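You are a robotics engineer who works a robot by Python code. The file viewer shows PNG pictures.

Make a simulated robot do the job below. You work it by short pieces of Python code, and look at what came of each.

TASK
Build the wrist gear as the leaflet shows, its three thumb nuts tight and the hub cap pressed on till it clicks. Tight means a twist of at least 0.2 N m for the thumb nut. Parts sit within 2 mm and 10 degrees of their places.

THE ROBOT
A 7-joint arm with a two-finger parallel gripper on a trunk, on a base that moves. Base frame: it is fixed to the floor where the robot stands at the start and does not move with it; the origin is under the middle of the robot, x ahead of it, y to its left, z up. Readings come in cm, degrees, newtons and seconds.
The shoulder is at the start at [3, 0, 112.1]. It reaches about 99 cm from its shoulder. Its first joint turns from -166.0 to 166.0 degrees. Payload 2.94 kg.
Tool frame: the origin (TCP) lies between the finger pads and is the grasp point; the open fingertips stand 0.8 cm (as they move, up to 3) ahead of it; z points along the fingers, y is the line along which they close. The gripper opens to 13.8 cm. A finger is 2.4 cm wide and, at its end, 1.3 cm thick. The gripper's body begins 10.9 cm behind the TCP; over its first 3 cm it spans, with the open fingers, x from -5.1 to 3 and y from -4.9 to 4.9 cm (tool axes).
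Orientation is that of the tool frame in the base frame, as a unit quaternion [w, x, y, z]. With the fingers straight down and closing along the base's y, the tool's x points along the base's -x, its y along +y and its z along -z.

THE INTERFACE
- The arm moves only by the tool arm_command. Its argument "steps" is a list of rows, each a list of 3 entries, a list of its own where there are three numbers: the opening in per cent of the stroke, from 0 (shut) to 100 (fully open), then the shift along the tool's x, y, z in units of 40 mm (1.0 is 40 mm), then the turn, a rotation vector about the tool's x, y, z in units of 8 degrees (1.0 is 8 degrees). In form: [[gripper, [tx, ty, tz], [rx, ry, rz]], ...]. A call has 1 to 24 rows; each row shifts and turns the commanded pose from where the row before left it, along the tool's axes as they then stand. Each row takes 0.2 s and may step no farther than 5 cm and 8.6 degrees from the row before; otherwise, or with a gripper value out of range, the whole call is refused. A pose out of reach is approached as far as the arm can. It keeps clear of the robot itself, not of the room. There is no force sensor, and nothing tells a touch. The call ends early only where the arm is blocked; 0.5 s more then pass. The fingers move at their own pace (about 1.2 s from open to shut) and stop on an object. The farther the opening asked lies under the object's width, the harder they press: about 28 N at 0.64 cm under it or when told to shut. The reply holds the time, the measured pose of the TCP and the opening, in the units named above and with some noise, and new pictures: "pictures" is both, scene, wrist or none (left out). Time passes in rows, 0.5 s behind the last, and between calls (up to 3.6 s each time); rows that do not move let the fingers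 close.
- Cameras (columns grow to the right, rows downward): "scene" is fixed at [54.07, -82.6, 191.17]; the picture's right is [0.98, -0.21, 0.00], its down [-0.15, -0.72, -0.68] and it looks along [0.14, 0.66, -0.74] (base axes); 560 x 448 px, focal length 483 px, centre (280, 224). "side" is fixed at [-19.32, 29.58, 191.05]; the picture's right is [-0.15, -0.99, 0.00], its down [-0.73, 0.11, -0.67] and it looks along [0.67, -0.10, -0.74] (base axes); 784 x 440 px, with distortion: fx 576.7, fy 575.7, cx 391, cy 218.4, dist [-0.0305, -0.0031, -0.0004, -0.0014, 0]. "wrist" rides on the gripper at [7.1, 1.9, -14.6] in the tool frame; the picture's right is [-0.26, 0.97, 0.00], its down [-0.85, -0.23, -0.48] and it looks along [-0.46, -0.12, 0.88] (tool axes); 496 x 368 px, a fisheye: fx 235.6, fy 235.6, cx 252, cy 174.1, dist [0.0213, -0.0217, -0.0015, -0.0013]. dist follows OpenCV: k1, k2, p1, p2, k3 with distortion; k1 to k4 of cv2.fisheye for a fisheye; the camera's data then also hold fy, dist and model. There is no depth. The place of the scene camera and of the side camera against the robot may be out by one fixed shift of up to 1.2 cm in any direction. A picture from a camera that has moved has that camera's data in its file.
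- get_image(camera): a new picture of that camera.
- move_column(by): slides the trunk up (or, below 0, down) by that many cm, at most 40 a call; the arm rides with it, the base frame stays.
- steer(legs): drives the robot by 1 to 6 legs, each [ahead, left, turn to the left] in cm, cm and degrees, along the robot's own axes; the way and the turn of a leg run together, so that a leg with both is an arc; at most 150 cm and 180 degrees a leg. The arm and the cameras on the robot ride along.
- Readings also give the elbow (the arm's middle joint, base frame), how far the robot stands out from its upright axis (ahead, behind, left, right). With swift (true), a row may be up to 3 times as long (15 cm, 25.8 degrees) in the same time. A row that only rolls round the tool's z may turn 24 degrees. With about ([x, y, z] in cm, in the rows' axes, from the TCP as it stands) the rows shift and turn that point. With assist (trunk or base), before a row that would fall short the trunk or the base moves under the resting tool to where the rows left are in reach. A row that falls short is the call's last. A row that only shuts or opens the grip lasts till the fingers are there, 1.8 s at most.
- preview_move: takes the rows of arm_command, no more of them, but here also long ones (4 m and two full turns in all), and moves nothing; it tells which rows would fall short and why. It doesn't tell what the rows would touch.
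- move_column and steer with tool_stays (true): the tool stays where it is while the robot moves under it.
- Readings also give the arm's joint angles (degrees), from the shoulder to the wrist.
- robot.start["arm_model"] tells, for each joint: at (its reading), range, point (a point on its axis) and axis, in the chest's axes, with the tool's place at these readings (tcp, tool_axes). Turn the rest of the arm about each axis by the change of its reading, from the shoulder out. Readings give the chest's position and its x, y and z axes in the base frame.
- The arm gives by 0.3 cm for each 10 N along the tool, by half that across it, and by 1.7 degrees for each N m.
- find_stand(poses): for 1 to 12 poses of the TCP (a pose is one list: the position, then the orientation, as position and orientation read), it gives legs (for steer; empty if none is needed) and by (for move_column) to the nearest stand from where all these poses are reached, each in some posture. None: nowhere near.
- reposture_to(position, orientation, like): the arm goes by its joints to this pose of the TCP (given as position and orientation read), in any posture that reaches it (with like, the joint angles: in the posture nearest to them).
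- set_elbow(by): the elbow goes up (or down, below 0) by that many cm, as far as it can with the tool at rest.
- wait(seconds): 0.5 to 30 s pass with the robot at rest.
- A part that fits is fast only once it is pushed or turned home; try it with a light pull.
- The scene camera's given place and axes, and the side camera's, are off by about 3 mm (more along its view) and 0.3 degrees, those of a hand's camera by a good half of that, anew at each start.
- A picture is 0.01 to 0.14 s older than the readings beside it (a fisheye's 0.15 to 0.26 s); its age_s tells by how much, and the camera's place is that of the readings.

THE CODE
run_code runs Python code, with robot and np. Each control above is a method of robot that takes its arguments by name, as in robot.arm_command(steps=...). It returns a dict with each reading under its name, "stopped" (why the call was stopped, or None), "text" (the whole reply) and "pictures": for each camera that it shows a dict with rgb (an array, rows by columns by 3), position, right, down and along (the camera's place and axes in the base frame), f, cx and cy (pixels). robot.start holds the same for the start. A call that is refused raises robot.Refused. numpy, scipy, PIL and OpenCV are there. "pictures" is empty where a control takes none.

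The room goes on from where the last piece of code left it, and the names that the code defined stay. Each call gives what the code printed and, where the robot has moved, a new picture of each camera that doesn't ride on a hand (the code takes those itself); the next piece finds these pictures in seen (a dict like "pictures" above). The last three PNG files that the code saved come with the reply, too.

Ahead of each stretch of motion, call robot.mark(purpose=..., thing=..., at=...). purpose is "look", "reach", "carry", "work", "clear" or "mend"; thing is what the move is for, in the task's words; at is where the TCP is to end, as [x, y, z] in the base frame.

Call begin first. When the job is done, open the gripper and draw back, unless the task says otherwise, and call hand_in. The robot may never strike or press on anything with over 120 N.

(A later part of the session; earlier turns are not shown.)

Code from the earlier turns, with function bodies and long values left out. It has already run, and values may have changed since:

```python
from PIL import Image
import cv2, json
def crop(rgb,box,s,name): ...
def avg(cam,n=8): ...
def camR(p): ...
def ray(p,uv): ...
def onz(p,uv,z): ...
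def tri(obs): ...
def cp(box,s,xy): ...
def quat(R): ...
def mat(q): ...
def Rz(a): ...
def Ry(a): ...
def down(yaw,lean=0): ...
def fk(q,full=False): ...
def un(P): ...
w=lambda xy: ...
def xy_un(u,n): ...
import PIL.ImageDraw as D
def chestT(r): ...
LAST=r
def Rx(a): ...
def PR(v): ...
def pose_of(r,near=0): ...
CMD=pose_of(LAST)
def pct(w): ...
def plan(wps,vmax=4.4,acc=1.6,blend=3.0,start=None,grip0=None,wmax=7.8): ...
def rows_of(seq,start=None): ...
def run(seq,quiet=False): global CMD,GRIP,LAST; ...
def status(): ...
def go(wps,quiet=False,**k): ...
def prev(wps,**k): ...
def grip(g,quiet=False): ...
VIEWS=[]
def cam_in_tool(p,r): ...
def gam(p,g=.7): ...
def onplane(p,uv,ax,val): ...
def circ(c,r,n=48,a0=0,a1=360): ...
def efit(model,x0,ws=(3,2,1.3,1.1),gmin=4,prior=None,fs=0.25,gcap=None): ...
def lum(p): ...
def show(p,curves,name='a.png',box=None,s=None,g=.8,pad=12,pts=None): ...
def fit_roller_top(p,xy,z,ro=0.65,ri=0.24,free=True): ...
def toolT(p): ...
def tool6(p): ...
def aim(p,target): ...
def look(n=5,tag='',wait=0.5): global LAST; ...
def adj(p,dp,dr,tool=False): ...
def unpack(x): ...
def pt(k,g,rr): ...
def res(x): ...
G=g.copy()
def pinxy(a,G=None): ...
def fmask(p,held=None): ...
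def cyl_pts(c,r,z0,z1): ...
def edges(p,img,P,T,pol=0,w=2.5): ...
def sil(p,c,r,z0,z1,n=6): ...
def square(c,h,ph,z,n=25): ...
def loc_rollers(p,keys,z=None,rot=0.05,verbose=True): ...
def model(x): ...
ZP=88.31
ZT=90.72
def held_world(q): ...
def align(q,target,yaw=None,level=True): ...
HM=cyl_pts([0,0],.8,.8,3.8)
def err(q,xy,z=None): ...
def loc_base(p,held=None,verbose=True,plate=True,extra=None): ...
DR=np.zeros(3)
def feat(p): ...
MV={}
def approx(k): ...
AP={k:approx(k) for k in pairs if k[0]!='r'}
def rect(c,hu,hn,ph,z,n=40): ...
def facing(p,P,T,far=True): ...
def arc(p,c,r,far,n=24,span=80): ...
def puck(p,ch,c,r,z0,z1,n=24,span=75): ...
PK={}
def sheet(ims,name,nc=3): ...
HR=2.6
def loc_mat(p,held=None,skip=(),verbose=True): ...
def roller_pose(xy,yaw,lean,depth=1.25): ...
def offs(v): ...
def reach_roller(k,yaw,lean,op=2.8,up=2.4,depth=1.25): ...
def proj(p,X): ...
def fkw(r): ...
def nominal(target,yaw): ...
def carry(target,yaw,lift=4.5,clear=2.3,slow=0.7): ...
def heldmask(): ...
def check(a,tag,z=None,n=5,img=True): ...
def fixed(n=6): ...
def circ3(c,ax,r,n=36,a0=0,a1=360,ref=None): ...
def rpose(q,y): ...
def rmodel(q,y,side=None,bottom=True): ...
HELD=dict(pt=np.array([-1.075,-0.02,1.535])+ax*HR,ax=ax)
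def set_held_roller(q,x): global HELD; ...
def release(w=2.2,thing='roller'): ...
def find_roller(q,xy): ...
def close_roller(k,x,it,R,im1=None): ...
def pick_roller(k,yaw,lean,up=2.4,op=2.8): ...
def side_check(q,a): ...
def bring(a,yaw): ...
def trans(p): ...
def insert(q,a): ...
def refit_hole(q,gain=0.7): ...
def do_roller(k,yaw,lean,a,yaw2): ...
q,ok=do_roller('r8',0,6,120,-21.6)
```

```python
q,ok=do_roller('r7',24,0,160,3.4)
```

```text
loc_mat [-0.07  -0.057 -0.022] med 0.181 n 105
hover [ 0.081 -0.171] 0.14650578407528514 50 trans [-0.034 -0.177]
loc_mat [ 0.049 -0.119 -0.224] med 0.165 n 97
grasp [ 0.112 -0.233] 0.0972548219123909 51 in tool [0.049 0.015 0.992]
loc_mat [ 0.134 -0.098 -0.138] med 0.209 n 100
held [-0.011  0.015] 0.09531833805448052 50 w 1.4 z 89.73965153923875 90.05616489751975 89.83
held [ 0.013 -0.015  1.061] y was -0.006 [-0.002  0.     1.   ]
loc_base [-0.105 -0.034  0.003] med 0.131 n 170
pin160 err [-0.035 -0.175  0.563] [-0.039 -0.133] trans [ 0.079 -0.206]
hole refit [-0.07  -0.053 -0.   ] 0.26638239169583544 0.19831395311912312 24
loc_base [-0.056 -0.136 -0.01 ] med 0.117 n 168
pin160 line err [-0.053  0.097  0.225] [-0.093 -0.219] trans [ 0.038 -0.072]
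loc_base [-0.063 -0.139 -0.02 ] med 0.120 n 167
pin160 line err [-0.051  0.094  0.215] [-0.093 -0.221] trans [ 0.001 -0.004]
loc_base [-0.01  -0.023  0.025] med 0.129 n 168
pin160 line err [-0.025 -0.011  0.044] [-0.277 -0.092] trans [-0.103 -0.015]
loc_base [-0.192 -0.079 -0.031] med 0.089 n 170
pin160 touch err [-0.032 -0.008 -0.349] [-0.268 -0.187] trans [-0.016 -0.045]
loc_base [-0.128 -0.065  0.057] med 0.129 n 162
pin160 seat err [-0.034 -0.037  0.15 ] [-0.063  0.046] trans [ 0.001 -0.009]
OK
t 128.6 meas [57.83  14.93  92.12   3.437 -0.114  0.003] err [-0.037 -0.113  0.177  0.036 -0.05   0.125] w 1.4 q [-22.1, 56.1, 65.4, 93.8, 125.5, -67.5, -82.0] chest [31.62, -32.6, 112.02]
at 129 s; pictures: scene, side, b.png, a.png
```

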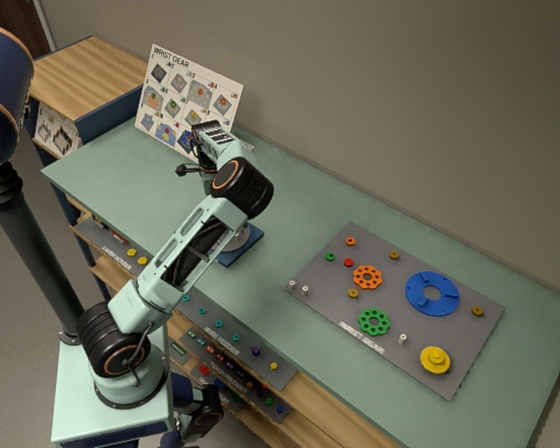

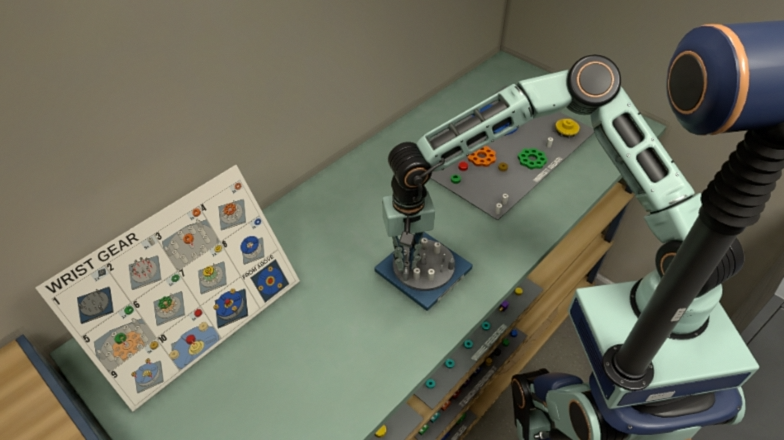

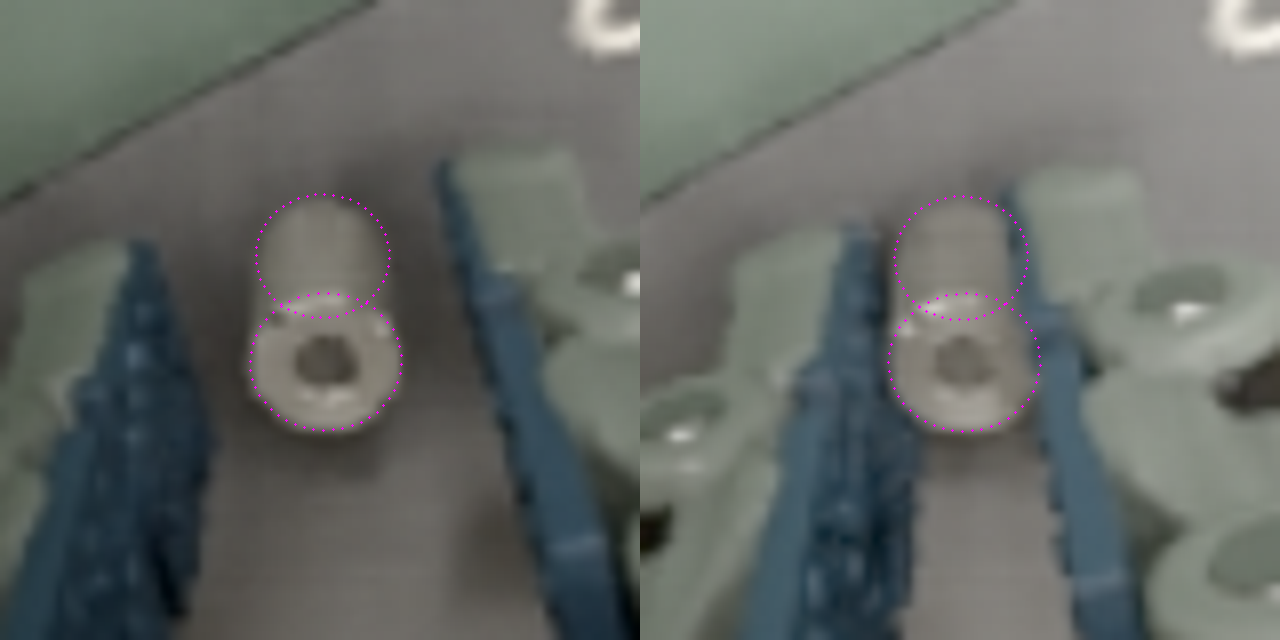

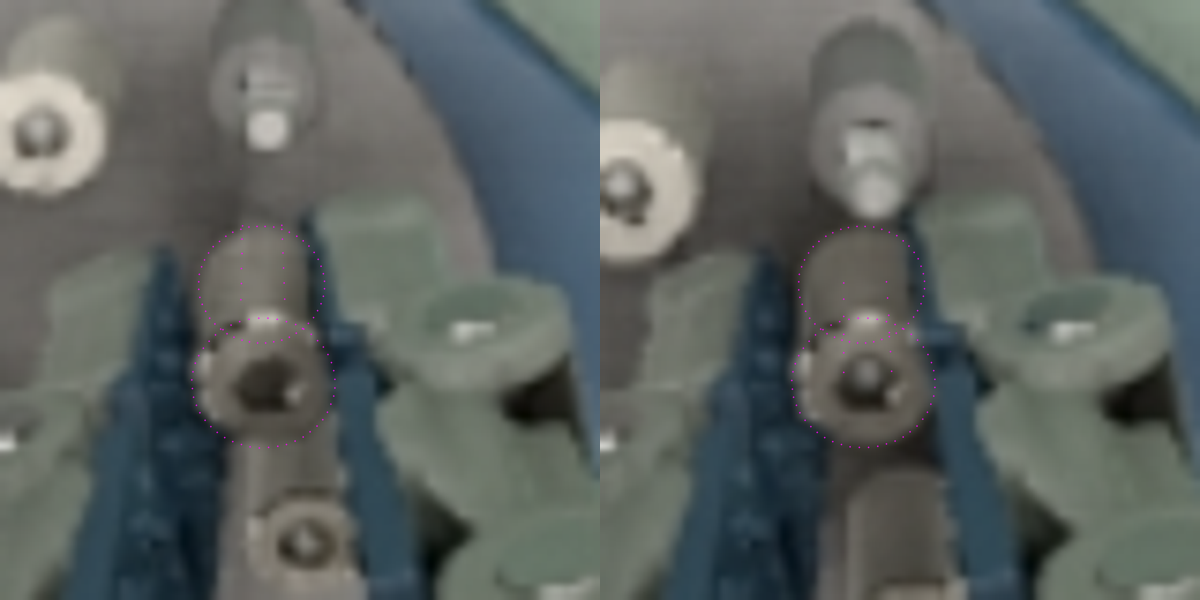

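```python
_loc_mat=loc_mat
def loc_mat(p,held=None,skip=(),verbose=True):
    q=_loc_mat(p,held,skip,verbose); zr=0.5*(tool6(p)[2]+p['r']['position'][2])-0.03
    dz=0.5*(zr-tool6(q)[2]); return adj(q,np.array([0,0,dz]),DR)
q,ok=do_roller('r6',13,0,320,13.4)
```

```text
loc_mat [-0.068 -0.063 -0.076] med 0.207 n 117
hover [ 0.108 -0.139] 0.10577559961828863 51 trans [-0.101 -0.068]
loc_mat [-0.083  0.038 -0.17 ] med 0.173 n 97
grasp [ 0.077 -0.157] 0.20518284202110001 51 in tool [-0.034  0.036  1.183]
loc_mat [-0.099  0.061 -0.151] med 0.155 n 102
held [-0.003 -0.026] 0.17679757197109075 48 w 1.35 z 89.93118375366166 90.01103523231946 89.93
held [-0.065 -0.015  1.252] y was -0.020 [-0.004  0.     1.   ]
loc_base [-0.085 -0.235 -0.018] med 0.118 n 186
pin320 err [-0.109 -0.161  0.612] [ 0.073 -0.237] trans [ 0.057 -0.053]
hole refit [-0.043 -0.04   0.   ] 0.3404327930272975 0.10707470807935221 24
loc_base [ 0.034 -0.259 -0.013] med 0.115 n 188
pin320 line err [0.013 0.068 0.218] [ 0.082 -0.25 ] trans [0.025 0.014]
loc_base [-0.121 -0.161  0.099] med 0.107 n 186
pin320 touch err [-0.069 -0.015 -0.515] [ 0.119 -0.304] trans [-0.041 -0.094]
loc_base [-0.086 -0.138  0.153] med 0.108 n 181
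pin320 seat err [-0.025  0.028  0.066] [ 0.087 -0.229] trans [-0.063 -0.025]
OK
t 146.1 meas [59.08   6.25  92.17  13.439 -0.154 -0.328] err [-0.107 -0.102 -0.057  0.039  0.02  -0.277] w 1.35 q [-7.5, 51.0, 69.6, 109.4, 125.0, -62.6, -92.4] chest [31.62, -32.5, 112.17]
at 146 s; pictures: scene, side, b.png, a.png
```

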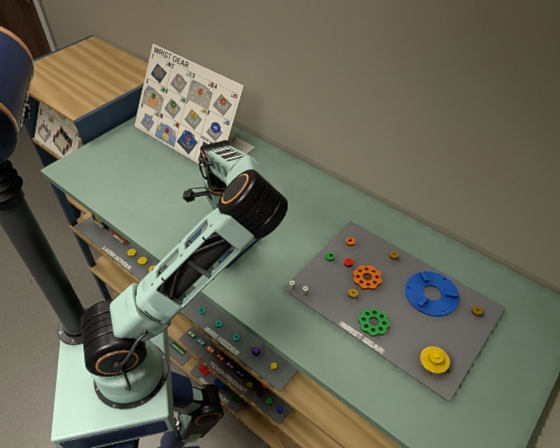

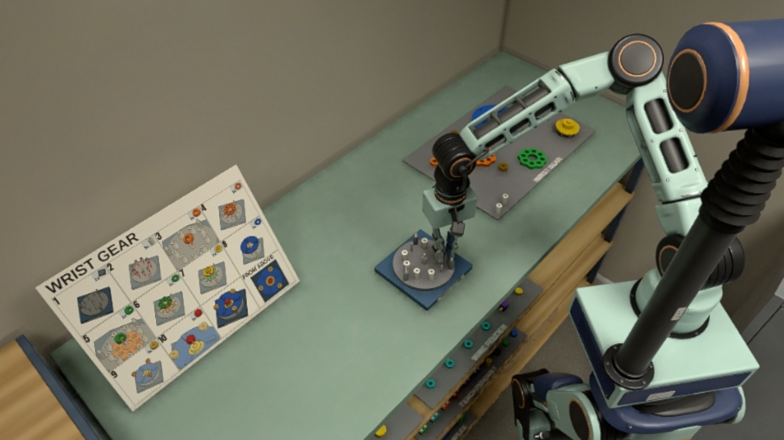

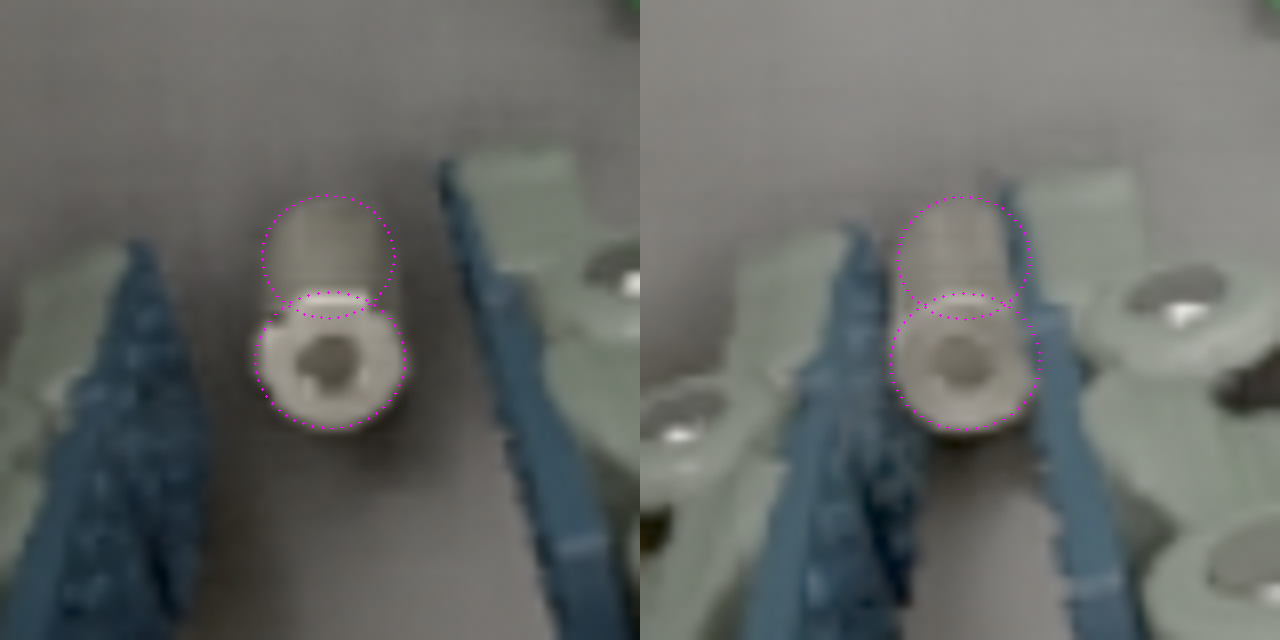

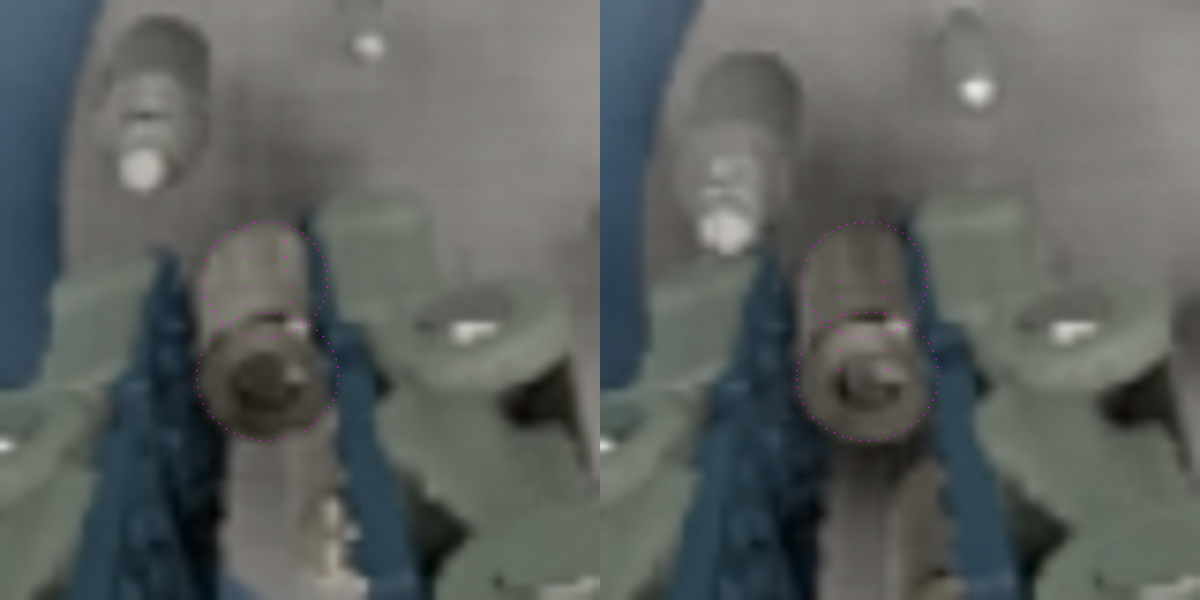

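```python
BOFF=np.array([0.06,0.12,0.05,0,0.05,-0.05])
q,ok=do_roller('r4',-25,0,280,-55)
```

```text
loc_mat [-0.213  0.21   0.01 ] med 0.155 n 127
hover [-0.056  0.074] 0.19239614686227027 48 trans [0.033 0.026]
loc_mat [-0.229  0.034  0.03 ] med 0.206 n 117
grasp [-0.056  0.052] 0.18731998779783526 51 in tool [-0.028  0.042  1.022]
loc_mat [-0.219  0.032  0.02 ] med 0.187 n 106
held [-0.04  -0.043] 0.19562896843552358 39 w 1.33 z 89.75568874096325 89.86371395522275 89.93
held [-0.018 -0.015  1.077] y was -0.026 [-0.004  0.     1.   ]
loc_base [-0.297  0.087  0.155] med 0.097 n 195
pin280 err [-0.201  0.22   0.593] [ 0.086 -0.076] trans [0.018 0.067]
hole refit [-0.045 -0.024 -0.   ] 0.2878157922201477 0.09402784774647271 24
loc_base [-0.223  0.121  0.15 ] med 0.092 n 195
pin280 line err [0.084 0.014 0.136] [0.152 0.061] trans [ 0.145 -0.012]
loc_base [-0.154  0.074  0.004] med 0.096 n 194
pin280 touch err [-0.018  0.01  -0.343] [0.024 0.12 ] trans [-0.049 -0.063]
loc_base [-0.205  0.061  0.045] med 0.105 n 192
pin280 seat err [-0.018  0.017  0.081] [-0.108 -0.041] trans [ 0.038 -0.002]
OK
t 161.0 meas [ 56.22    7.38   92.05  -54.77   -0.358  -0.056] err [-0.035 -0.021  0.119  0.23  -0.121  0.01 ] w 1.33 q [-17.0, 40.8, 57.5, 110.8, 136.8, -53.2, -28.5] chest [31.57, -32.57, 112.12]
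at 161 s; pictures: scene, side, b.png, a.png
```

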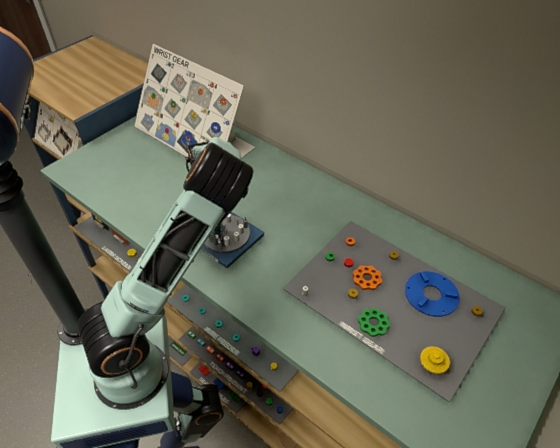

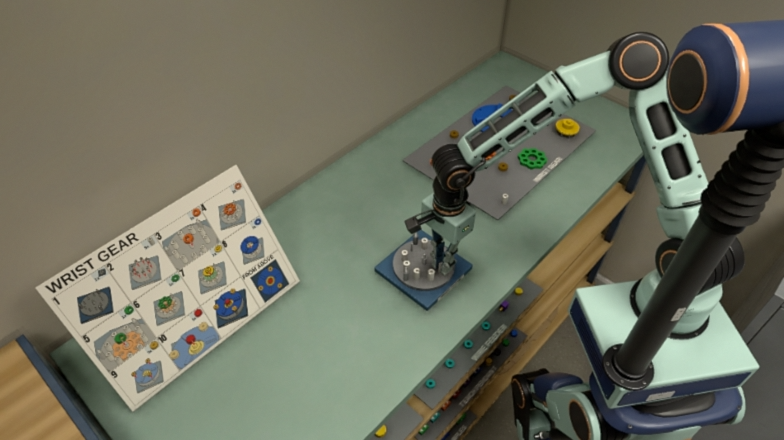

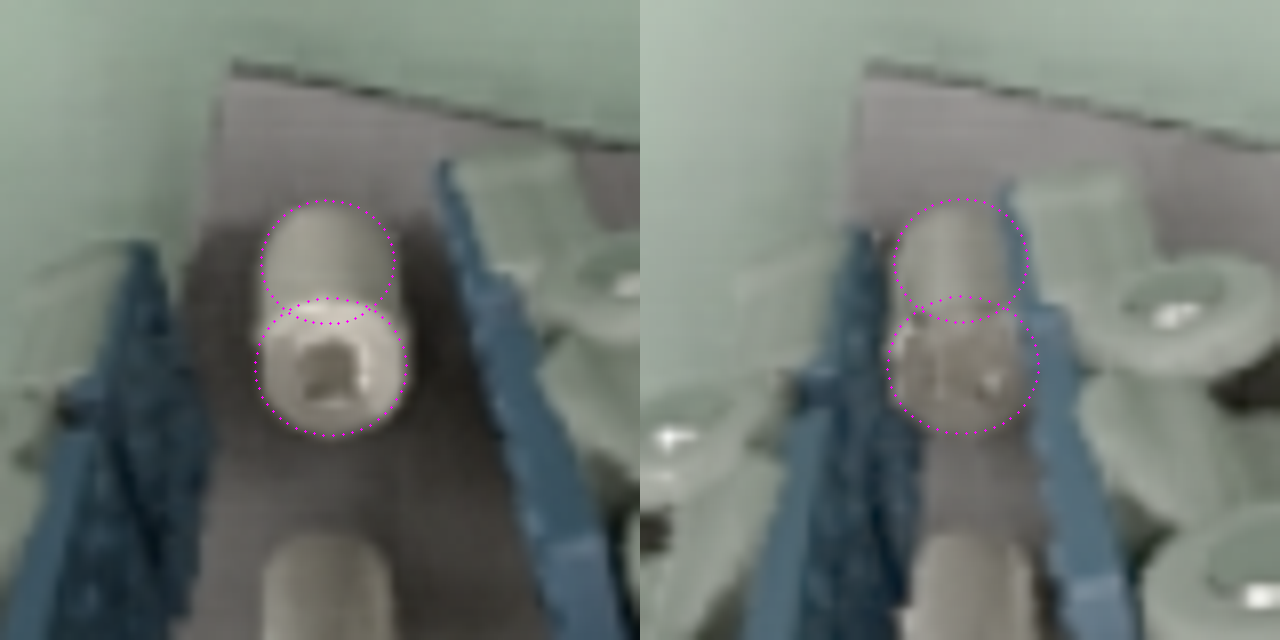

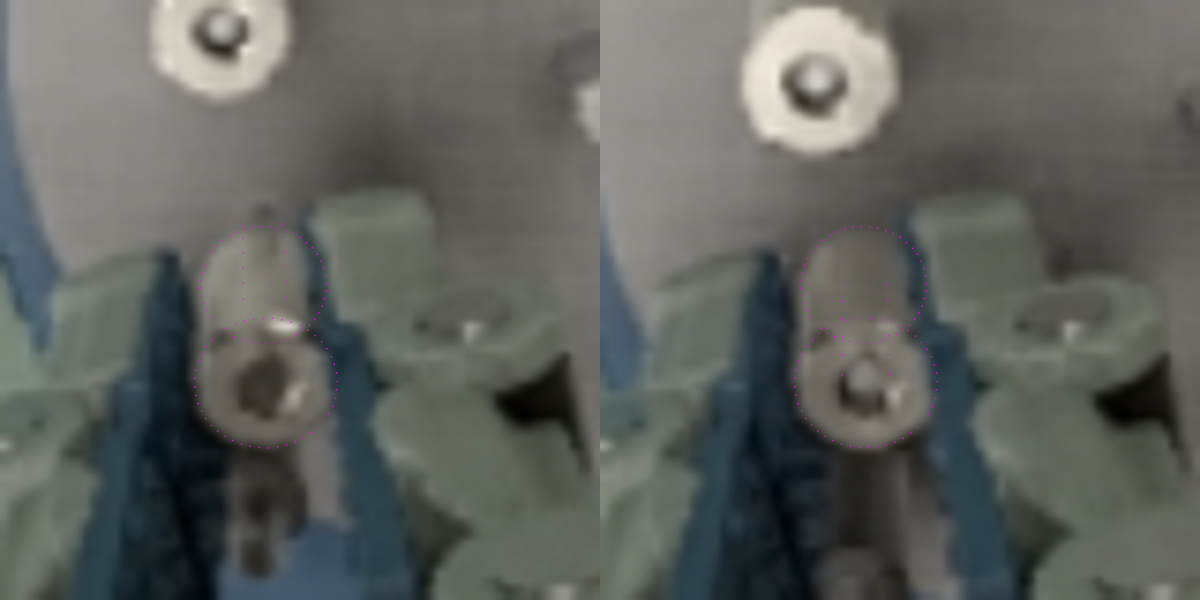

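```python
BOFF=np.array([0.2,0.0,0.05,0,0.05,-0.05])
q,ok=do_roller('r5',-47,0,80,-47)
```

```text
loc_mat [-0.291  0.252 -0.049] med 0.206 n 166
hover [-0.045  0.115] 0.16147536082628344 50 trans [-0.065 -0.102]
loc_mat [-0.325  0.132  0.047] med 0.162 n 137
grasp [-0.075  0.105] 0.1291288757961158 50 in tool [-0.092  0.09   1.064]
loc_mat [-0.286  0.249  0.007] med 0.142 n 131
held [-0.095 -0.106] 0.1751406159179016 50 w 1.37 z 89.82610902237471 89.77481475140964 89.93
held [-0.123 -0.015  1.147] y was -0.056 [-0.004  0.     1.   ]
loc_base [-0.237  0.08   0.088] med 0.122 n 177
pin80 err [-0.12   0.059  0.585] [0.137 0.049] trans [-0.047  0.025]
hole refit [-0.029 -0.054 -0.   ] 0.2575569729609954 0.13296854560619087 24
loc_base [-0.32   0.063  0.029] med 0.147 n 177
pin80 line err [0.064 0.039 0.181] [0.131 0.005] trans [-0.02   0.036]
loc_base [-0.142  0.066  0.085] med 0.134 n 176
pin80 touch err [ 0.006  0.057 -0.432] [0.026 0.022] trans [-0.035  0.057]
loc_base [-0.257  0.07  -0.012] med 0.136 n 174
pin80 seat err [0.004 0.059 0.034] [-0.159 -0.013] trans [0.007 0.087]
OK
t 176.2 meas [ 63.17   12.96   92.09  -47.134  -0.361  -0.032] err [-0.015 -0.013  0.036 -0.134 -0.147  0.098] w 1.37 q [-21.0, 50.8, 55.6, 92.0, 134.4, -62.3, -43.5] chest [31.53, -32.52, 111.93]
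at 176 s; pictures: scene, side, b.png, a.png
```

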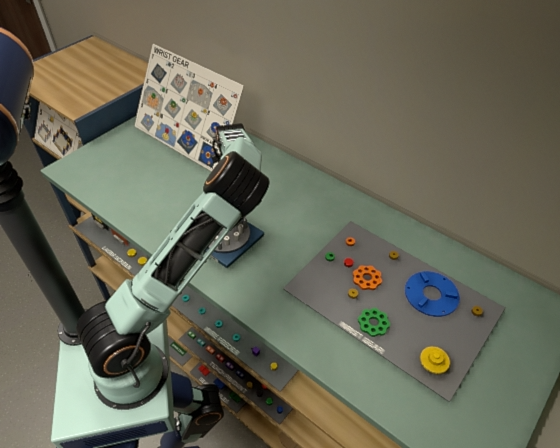

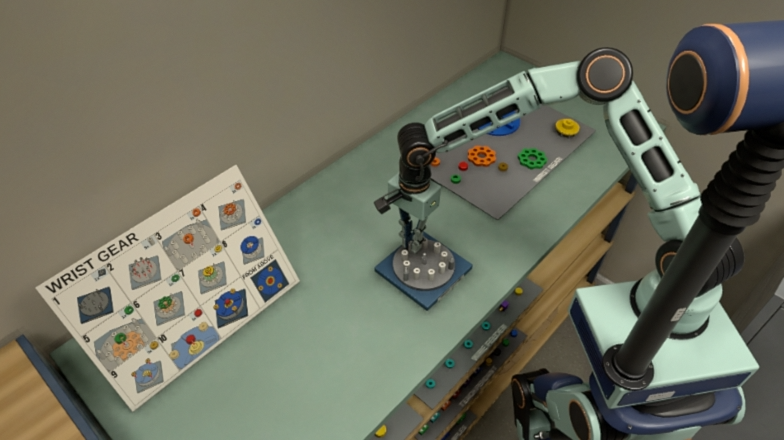

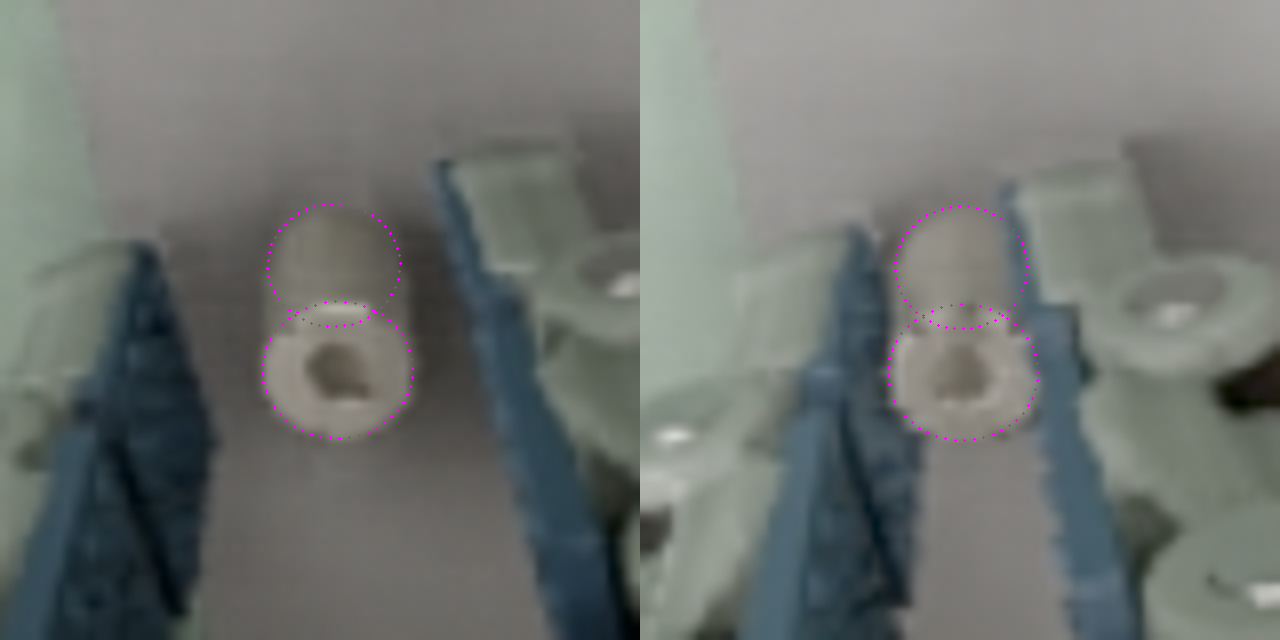

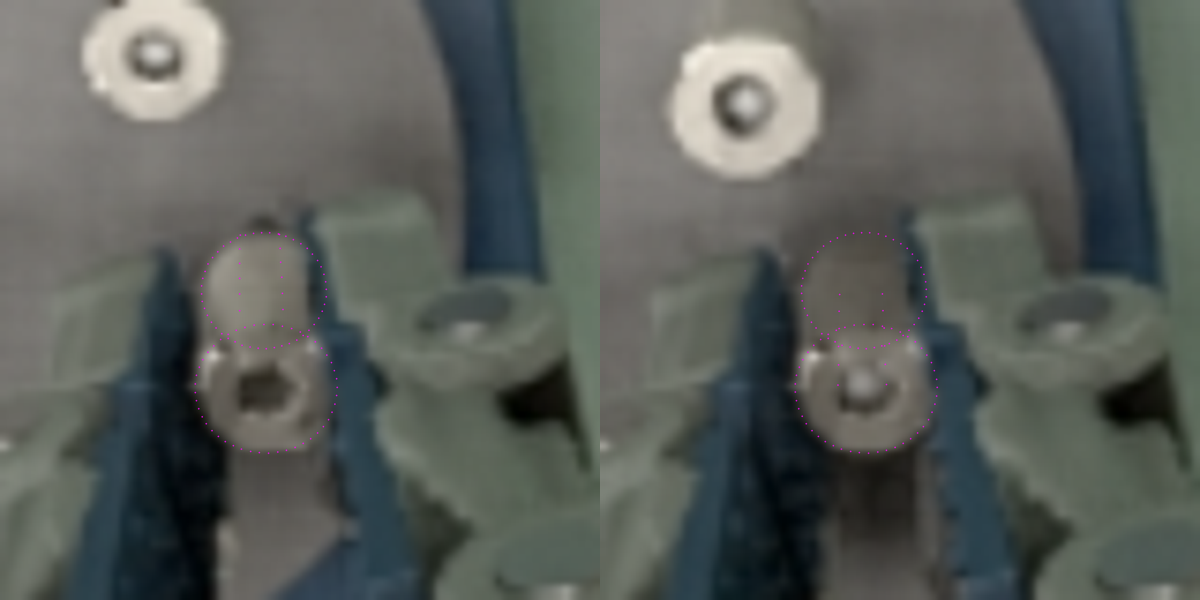

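```python
BV={}
for v in VIEWS:
    if v['tag'].startswith('pin') and (v['tag'].endswith('seat') or ' ' not in v['tag'] or v['tag']=='pin40 high'):
        BV[v['tag']]=loc_base(v,HM,verbose=False)
ims=[]
for k,p in BV.items():
    u=proj(p,[*G[:2],89.9])[0].astype(int); box=(u[0]-20,u[1]-20,u[0]+20,u[1]+20)
    im=show(p,[],None,box=box,s=8,g=.9); d=D.Draw(im); d.text((3,3),k,fill='yellow')
    a=np.radians(G[2]); A=(proj(p,[[*G[:2],ZP],[G[0]+1.5*np.cos(a),G[1]+1.5*np.sin(a),ZP]])+.5-box[:2])*8
    d.line([*(A[0]+(A[1]-A[0])*.6),*A[1]],fill='red'); ims.append(im)
sheet(ims,'a.png',5)
```

```text
at 176 s; pictures: a.png
```

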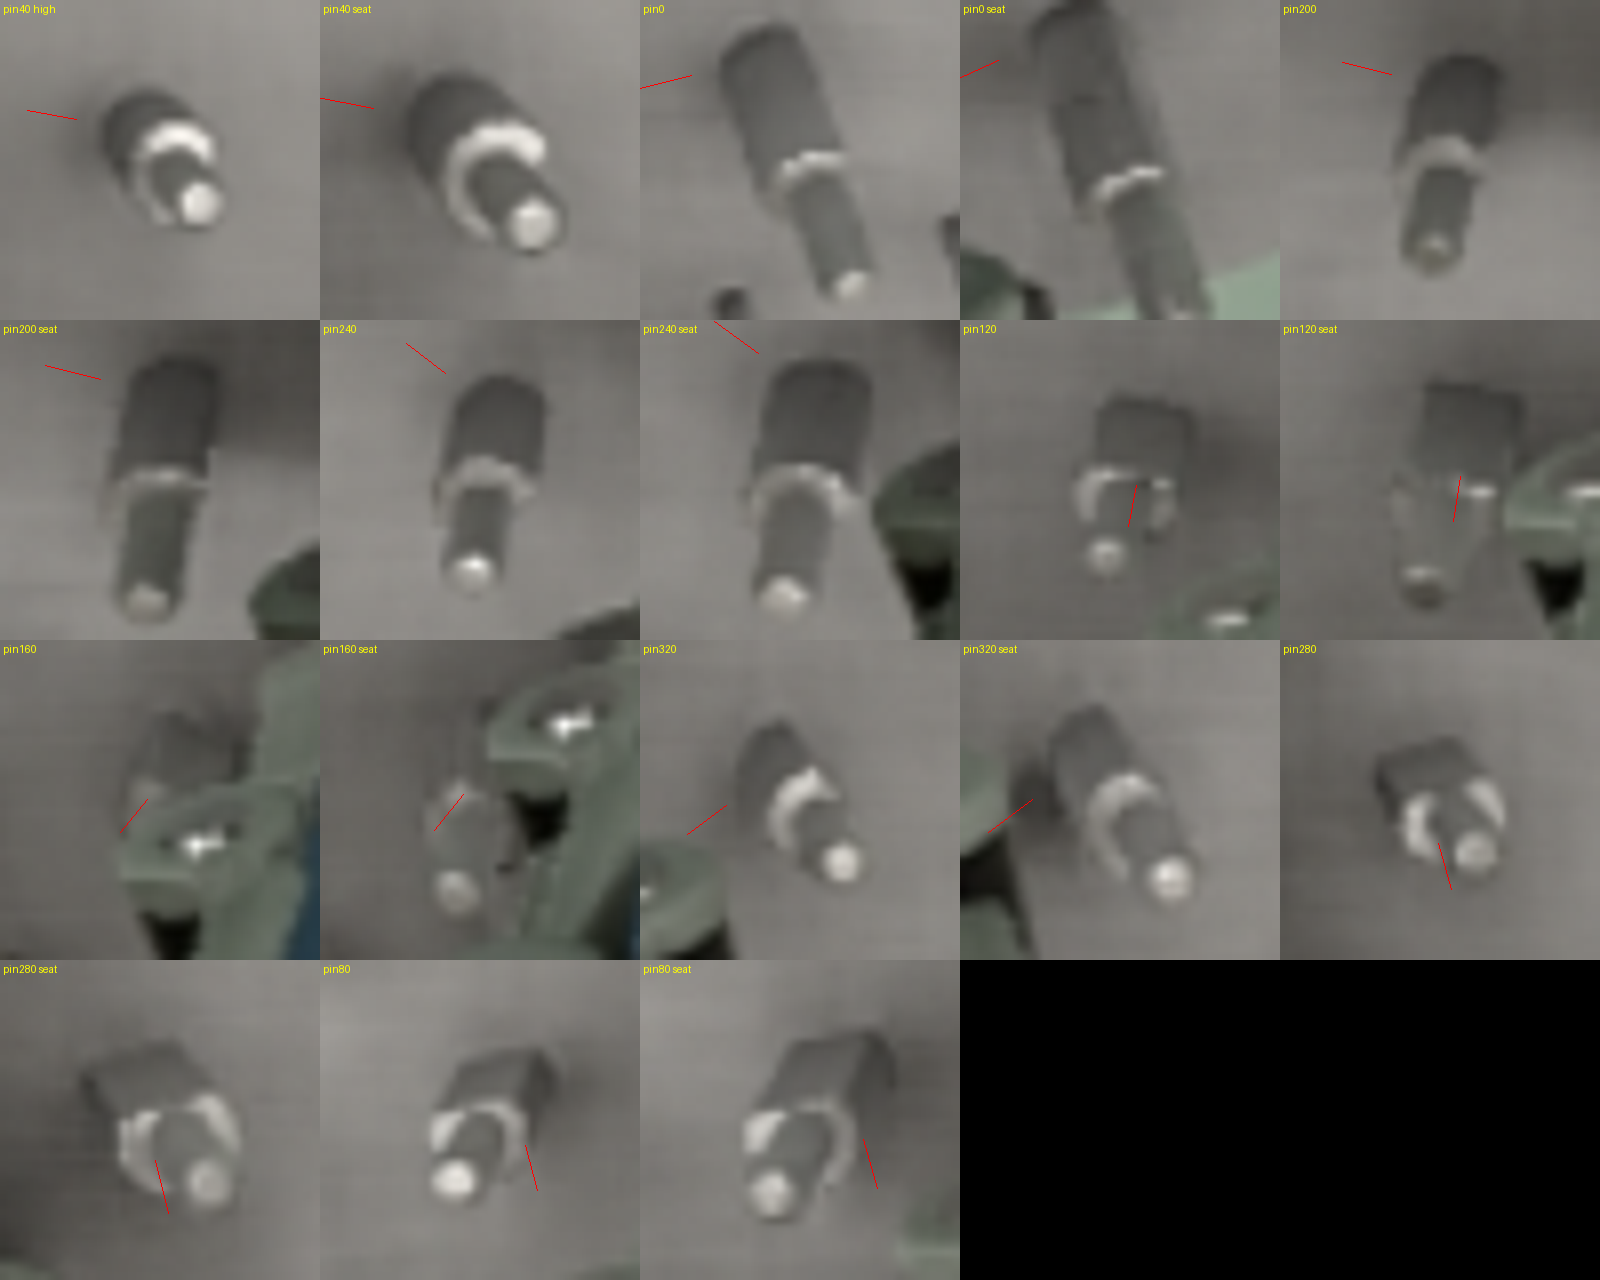

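```python
def dshape(c,r,f,ang,z,n=24):
    """D outline: radius r, flat at distance f, facing ang (deg)"""
    h=np.degrees(np.arccos(np.clip(f/r,-1,1))); P,T=circ([c[0],c[1],z],r,n,ang+h+10,ang+360-h-10)
    a=np.radians(ang); e=np.array([np.cos(a),np.sin(a),0]); t=np.array([-e[1],e[0],0]); l=np.sqrt(max(r*r-f*f,1e-4))
    P2=np.array([[c[0],c[1],z]+f*e+s*l*t for s in np.linspace(-.72,.72,n//2)]); return np.vstack([P,P2]),np.vstack([T,np.tile(t,(n//2,1))])
ims=[]
for k in ['pin0','pin240 seat','pin280 seat','pin80 seat','pin120','pin40 seat']:
    p=BV[k]; u=proj(p,[*G[:2],89.9])[0].astype(int); box=(u[0]-22,u[1]-22,u[0]+22,u[1]+22)
    ims.append(show(p,[dshape(G,.5,.3,G[2]+180,ZP)[0],dshape(G,.5,.3,G[2]+180,90.1)[0],circ([*G[:2],91.45],.3,16)[0]],None,box=box,s=11,g=.9))
sheet(ims,'a.png')
# all mat views, localised
MVV={}
for v in VIEWS:
    if v['tag'] in('r2 hover','r2 grasp','r1 hover','r1 grasp','r8 hover','r7 hover','r6 hover','r4 hover','r5 hover'):
        MVV[v['tag']]=loc_mat(v,verbose=False)
def ortho(p,c,z,half,n=400,g=.8):
    xs=np.linspace(-half,half,n); X,Y=np.meshgrid(c[0]+xs,c[1]-xs); u=proj(p,np.stack([X.ravel(),Y.ravel(),np.full(X.size,z)],1)).reshape(n,n,2).astype(np.float32)
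    return Image.fromarray(cv2.remap(gam(p,g),u[...,0],u[...,1],cv2.INTER_CUBIC))
ims=[ortho(p,PK[k],87.0,1.8,300) for k,ps in (('ocam',[MV['VA'],MVV['r2 hover'],MVV['r1 hover'],MVV['r1 grasp']]),('gcam',[MV['VA'],MVV['r1 hover'],MVV['r1 grasp'],MVV['r5 hover']])) for p in ps]
sheet(ims,'b.png',4)
ims=[ortho(p,AP[k],87.0,4.8,500) for k,ps in (('odisc',[MV['VA'],MVV['r2 hover'],MVV['r1 hover']]),('gdisc',[MV['VA'],MV['VG0'],MVV['r6 hover']])) for p in ps]
sheet(ims,'c.png',3)
```

```text
at 176 s; pictures: a.png, b.png, c.png
```

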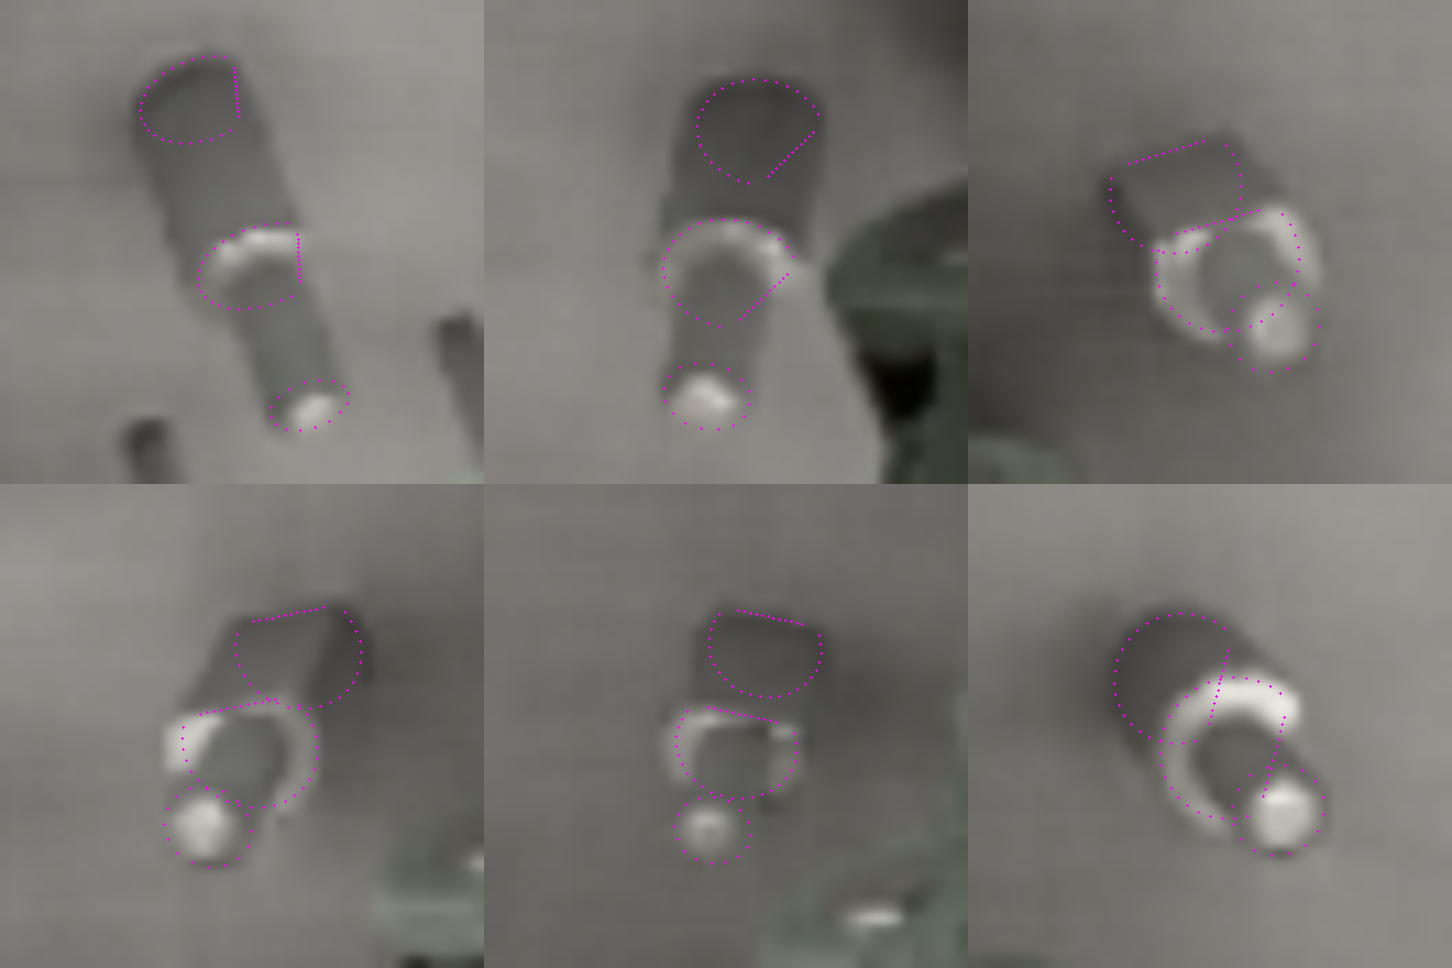

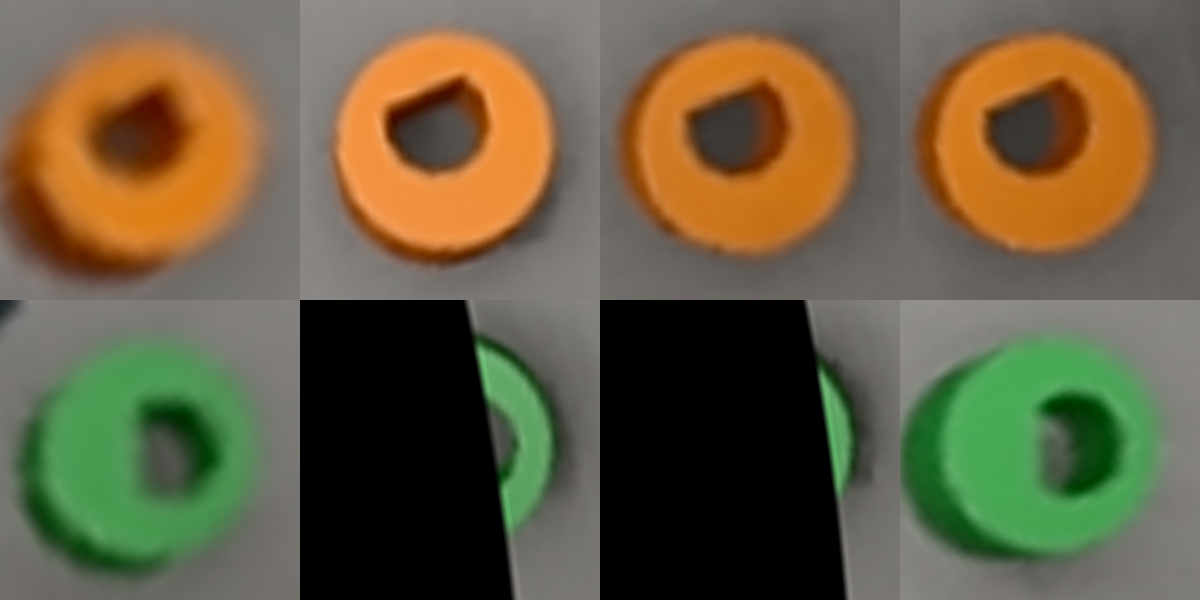

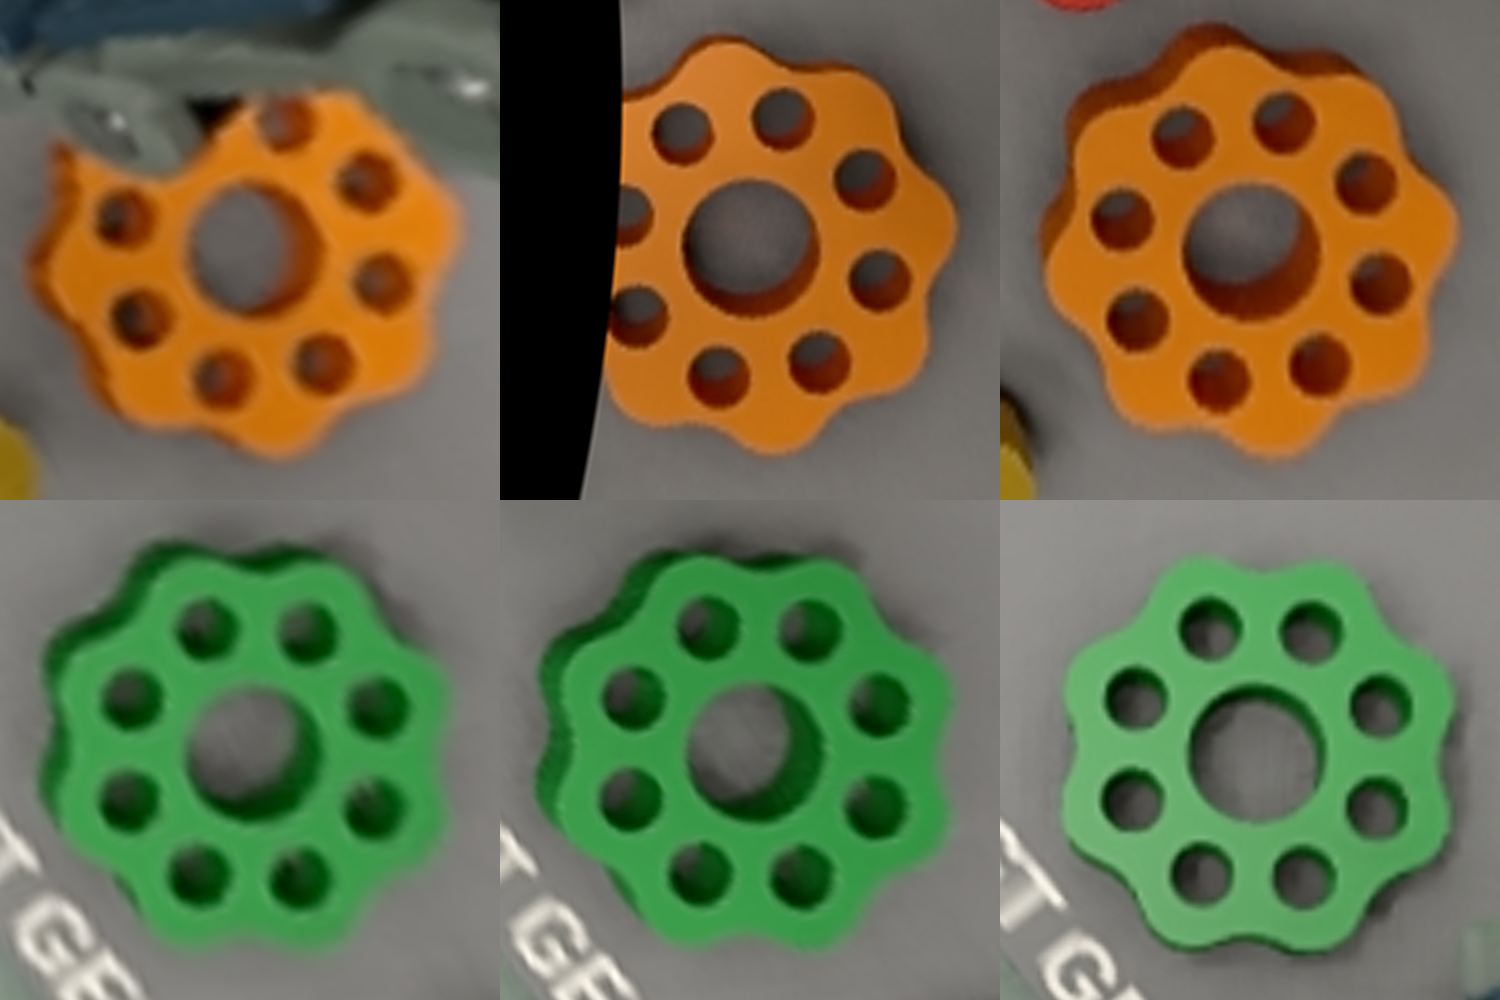

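```python
def cyclo(c,ph,z,e=.25,r=.72,R=4.5,n=160):
    t=np.linspace(0,2*np.pi,n,endpoint=False); Z=R*np.exp(1j*t)-e*np.exp(9j*t); dZ=1j*R*np.exp(1j*t)-9j*e*np.exp(9j*t); tt=dZ/abs(dZ)
    Z=(Z+1j*tt*r)*np.exp(1j*np.radians(ph)); tt=tt*np.exp(1j*np.radians(ph))
    return np.stack([c[0]+Z.real,c[1]+Z.imag,np.full(n,z)],1),np.stack([tt.real,tt.imag,0*t],1)
def polar(c,r,a): return np.array([c[0]+r*np.cos(np.radians(a)),c[1]+r*np.sin(np.radians(a))])
def bright(p,ch):
    p[ch+'c']=p['rgbf'][...,{'o':0,'g':1}[ch]]; return p[ch+'c']
def disc_model(p,x,ch,z,geo):
    # x: cx,cy,valley phase ; geo: e,r,hole phase offset,hole circle,hole radius,bore
    img=p['rgbf']; o=[(p,img,*cyclo(x,x[2],z,geo[0],geo[1]),0),(p,img,*circ([x[0],x[1],z],geo[5],40),0)]
    P=[circ([*polar(x,geo[3],x[2]+geo[2]+45*k),z],geo[4],14) for k in range(8)]
    o.append((p,img,np.vstack([a for a,b in P]),np.vstack([b for a,b in P]),0)); return o
DISC={}
for k,ch,ps,x0 in (('odisc','o',[MV['VA'],MVV['r2 hover'],MVV['r1 hover'],MVV['r1 grasp'],MVV['r2 grasp']],[94.2,-11.65,-16.5,.25,.74,3,2.55,.6,1.33]),('gdisc','g',[MV['VA'],MV['VG0'],MVV['r6 hover'],MVV['r8 hover']],[91.35,-25.05,40.5,.25,.74,-19.5,2.55,.6,1.33])):
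    for p in ps:
        x,e,n=efit(lambda x:disc_model(p,x,ch,87.0,x[3:]),x0,ws=(3,2,1.3,1.1),gmin=8); print(k,p['tag'],x,'%.3f'%e,n)
        DISC.setdefault(k,[]).append(x)
def cam_model(p,x,z,sg,geo):
    # x: hole centre, flat direction ; geo: R,e,r,f
    c=polar(x,sg*geo[1],x[2]); img=p['rgbf']
    return [(p,img,*circ([*c,z],geo[0],40),0),(p,img,*dshape(x,geo[2],geo[3],x[2],z),0)]
CAM={}
for k,sg,ps,x0 in (('ocam',-1,[MVV['r2 hover'],MVV['r2 grasp'],MVV['r1 hover'],MVV['r1 grasp']],[93.6,1.7,112,1.3,.25,.62,.36]),('gcam',1,[MV['VA'],MVV['r5 hover'],MVV['r4 hover'],MV['VP0']],[86.7,-2.58,180,1.3,.25,.62,.36])):
    for p in ps:
        x,e,n=efit(lambda x:cam_model(p,x,87.0,sg,x[3:]),x0,ws=(2.5,1.6,1.2,1.1),gmin=8); print(k,p['tag'],x,'%.3f'%e,n); CAM.setdefault(k,[]).append(x)
# thickness from the foot edges
for k,p,ch in (('ocam',MVV['r1 grasp'],'RB'),('gcam',MVV['r5 hover'],'GR'),('gcam',MV['VP0'],'GR')):
    x=np.median(CAM[k],0); x,e,n=efit(lambda y:cam_model(p,y,87.0,-1 if k=='ocam' else 1,y[3:]),x); c=polar(x,(-1 if k=='ocam' else 1)*x[4],x[2])
    z,e,n=efit(lambda z:[(p,p[ch],*arc(p,[*c,z[0]],x[3],False,20,50),1)],[86.1],ws=(2.5,1.5,1.1),gmin=3); print(k,'foot z',z,e,n)
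p=MVV['r1 hover']; x=DISC['odisc'][2]
z,e,n=efit(lambda z:[(p,p['RB'],*arc(p,[x[0],x[1],z[0]],x[8],True,20,50),-1)],[86.1],ws=(2.5,1.5,1.1),gmin=3); print('odisc foot',z,e,n)
show(p,[m[2] for m in disc_model(p,x,'o',87.0,x[3:])]+[circ([x[0],x[1],z[0]],x[8])[0]],'a.png')
```

```text
odisc r3 high [ 94.274 -11.668 -14.286   0.233   0.764   0.626   2.556   0.595   1.319] 0.081 161
odisc r2 hover [ 94.201 -11.623 -13.977   0.242   0.761  -0.038   2.558   0.608   1.333] 0.060 257
odisc r1 hover [ 94.213 -11.694 -14.012   0.243   0.755  -0.007   2.56    0.603   1.334] 0.057 312
odisc r1 grasp [ 94.214 -11.685 -14.054   0.245   0.752   0.013   2.568   0.604   1.333] 0.073 312
odisc r2 grasp [ 94.204 -11.627 -14.009   0.243   0.759  -0.037   2.561   0.61    1.336] 0.068 262
gdisc r3 high [ 91.321 -25.074  43.039   0.233   0.779 -22.397   2.555   0.596   1.329] 0.077 309
gdisc r3 grasp [ 91.35  -25.043  43.087   0.241   0.771 -22.391   2.557   0.613   1.34 ] 0.078 310
gdisc r6 hover [ 91.394 -25.061  43.008   0.241   0.789 -22.418   2.553   0.619   1.344] 0.070 312
gdisc r8 hover [ 91.35  -25.079  43.272   0.245   0.778 -22.52    2.52    0.657   1.33 ] 0.027 43
ocam r2 hover [ 93.58    1.724 112.583   1.289   0.255   0.627   0.402] 0.058 76
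ocam r2 grasp [ 93.58    1.728 113.134   1.293   0.247   0.624   0.387] 0.068 76
ocam r1 hover [ 93.585   1.69  113.161   1.289   0.255   0.621   0.377] 0.093 76
ocam r1 grasp [ 93.574   1.705 113.348   1.291   0.255   0.636   0.394] 0.084 76
gcam r3 high [ 86.656  -2.646 179.178   1.289   0.209   0.616   0.33 ] 0.074 76
gcam r5 hover [ 86.704  -2.571 179.801   1.29    0.261   0.625   0.367] 0.062 74
gcam r4 hover [ 86.691  -2.635 182.065   1.295   0.26    0.626   0.302] 0.090 75
gcam pin40 high [ 86.786  -2.756 172.292   1.087   0.517   0.614   0.353] 0.105 67
ocam foot z [86.149] 0.11060772631649413 20
gcam foot z [86.185] 0.08268180471272088 20
gcam foot z [86.204] 0.0956848642230893 20
odisc foot [86.038] 0.05403426192892982 20
at 176 s; pictures: a.png
```

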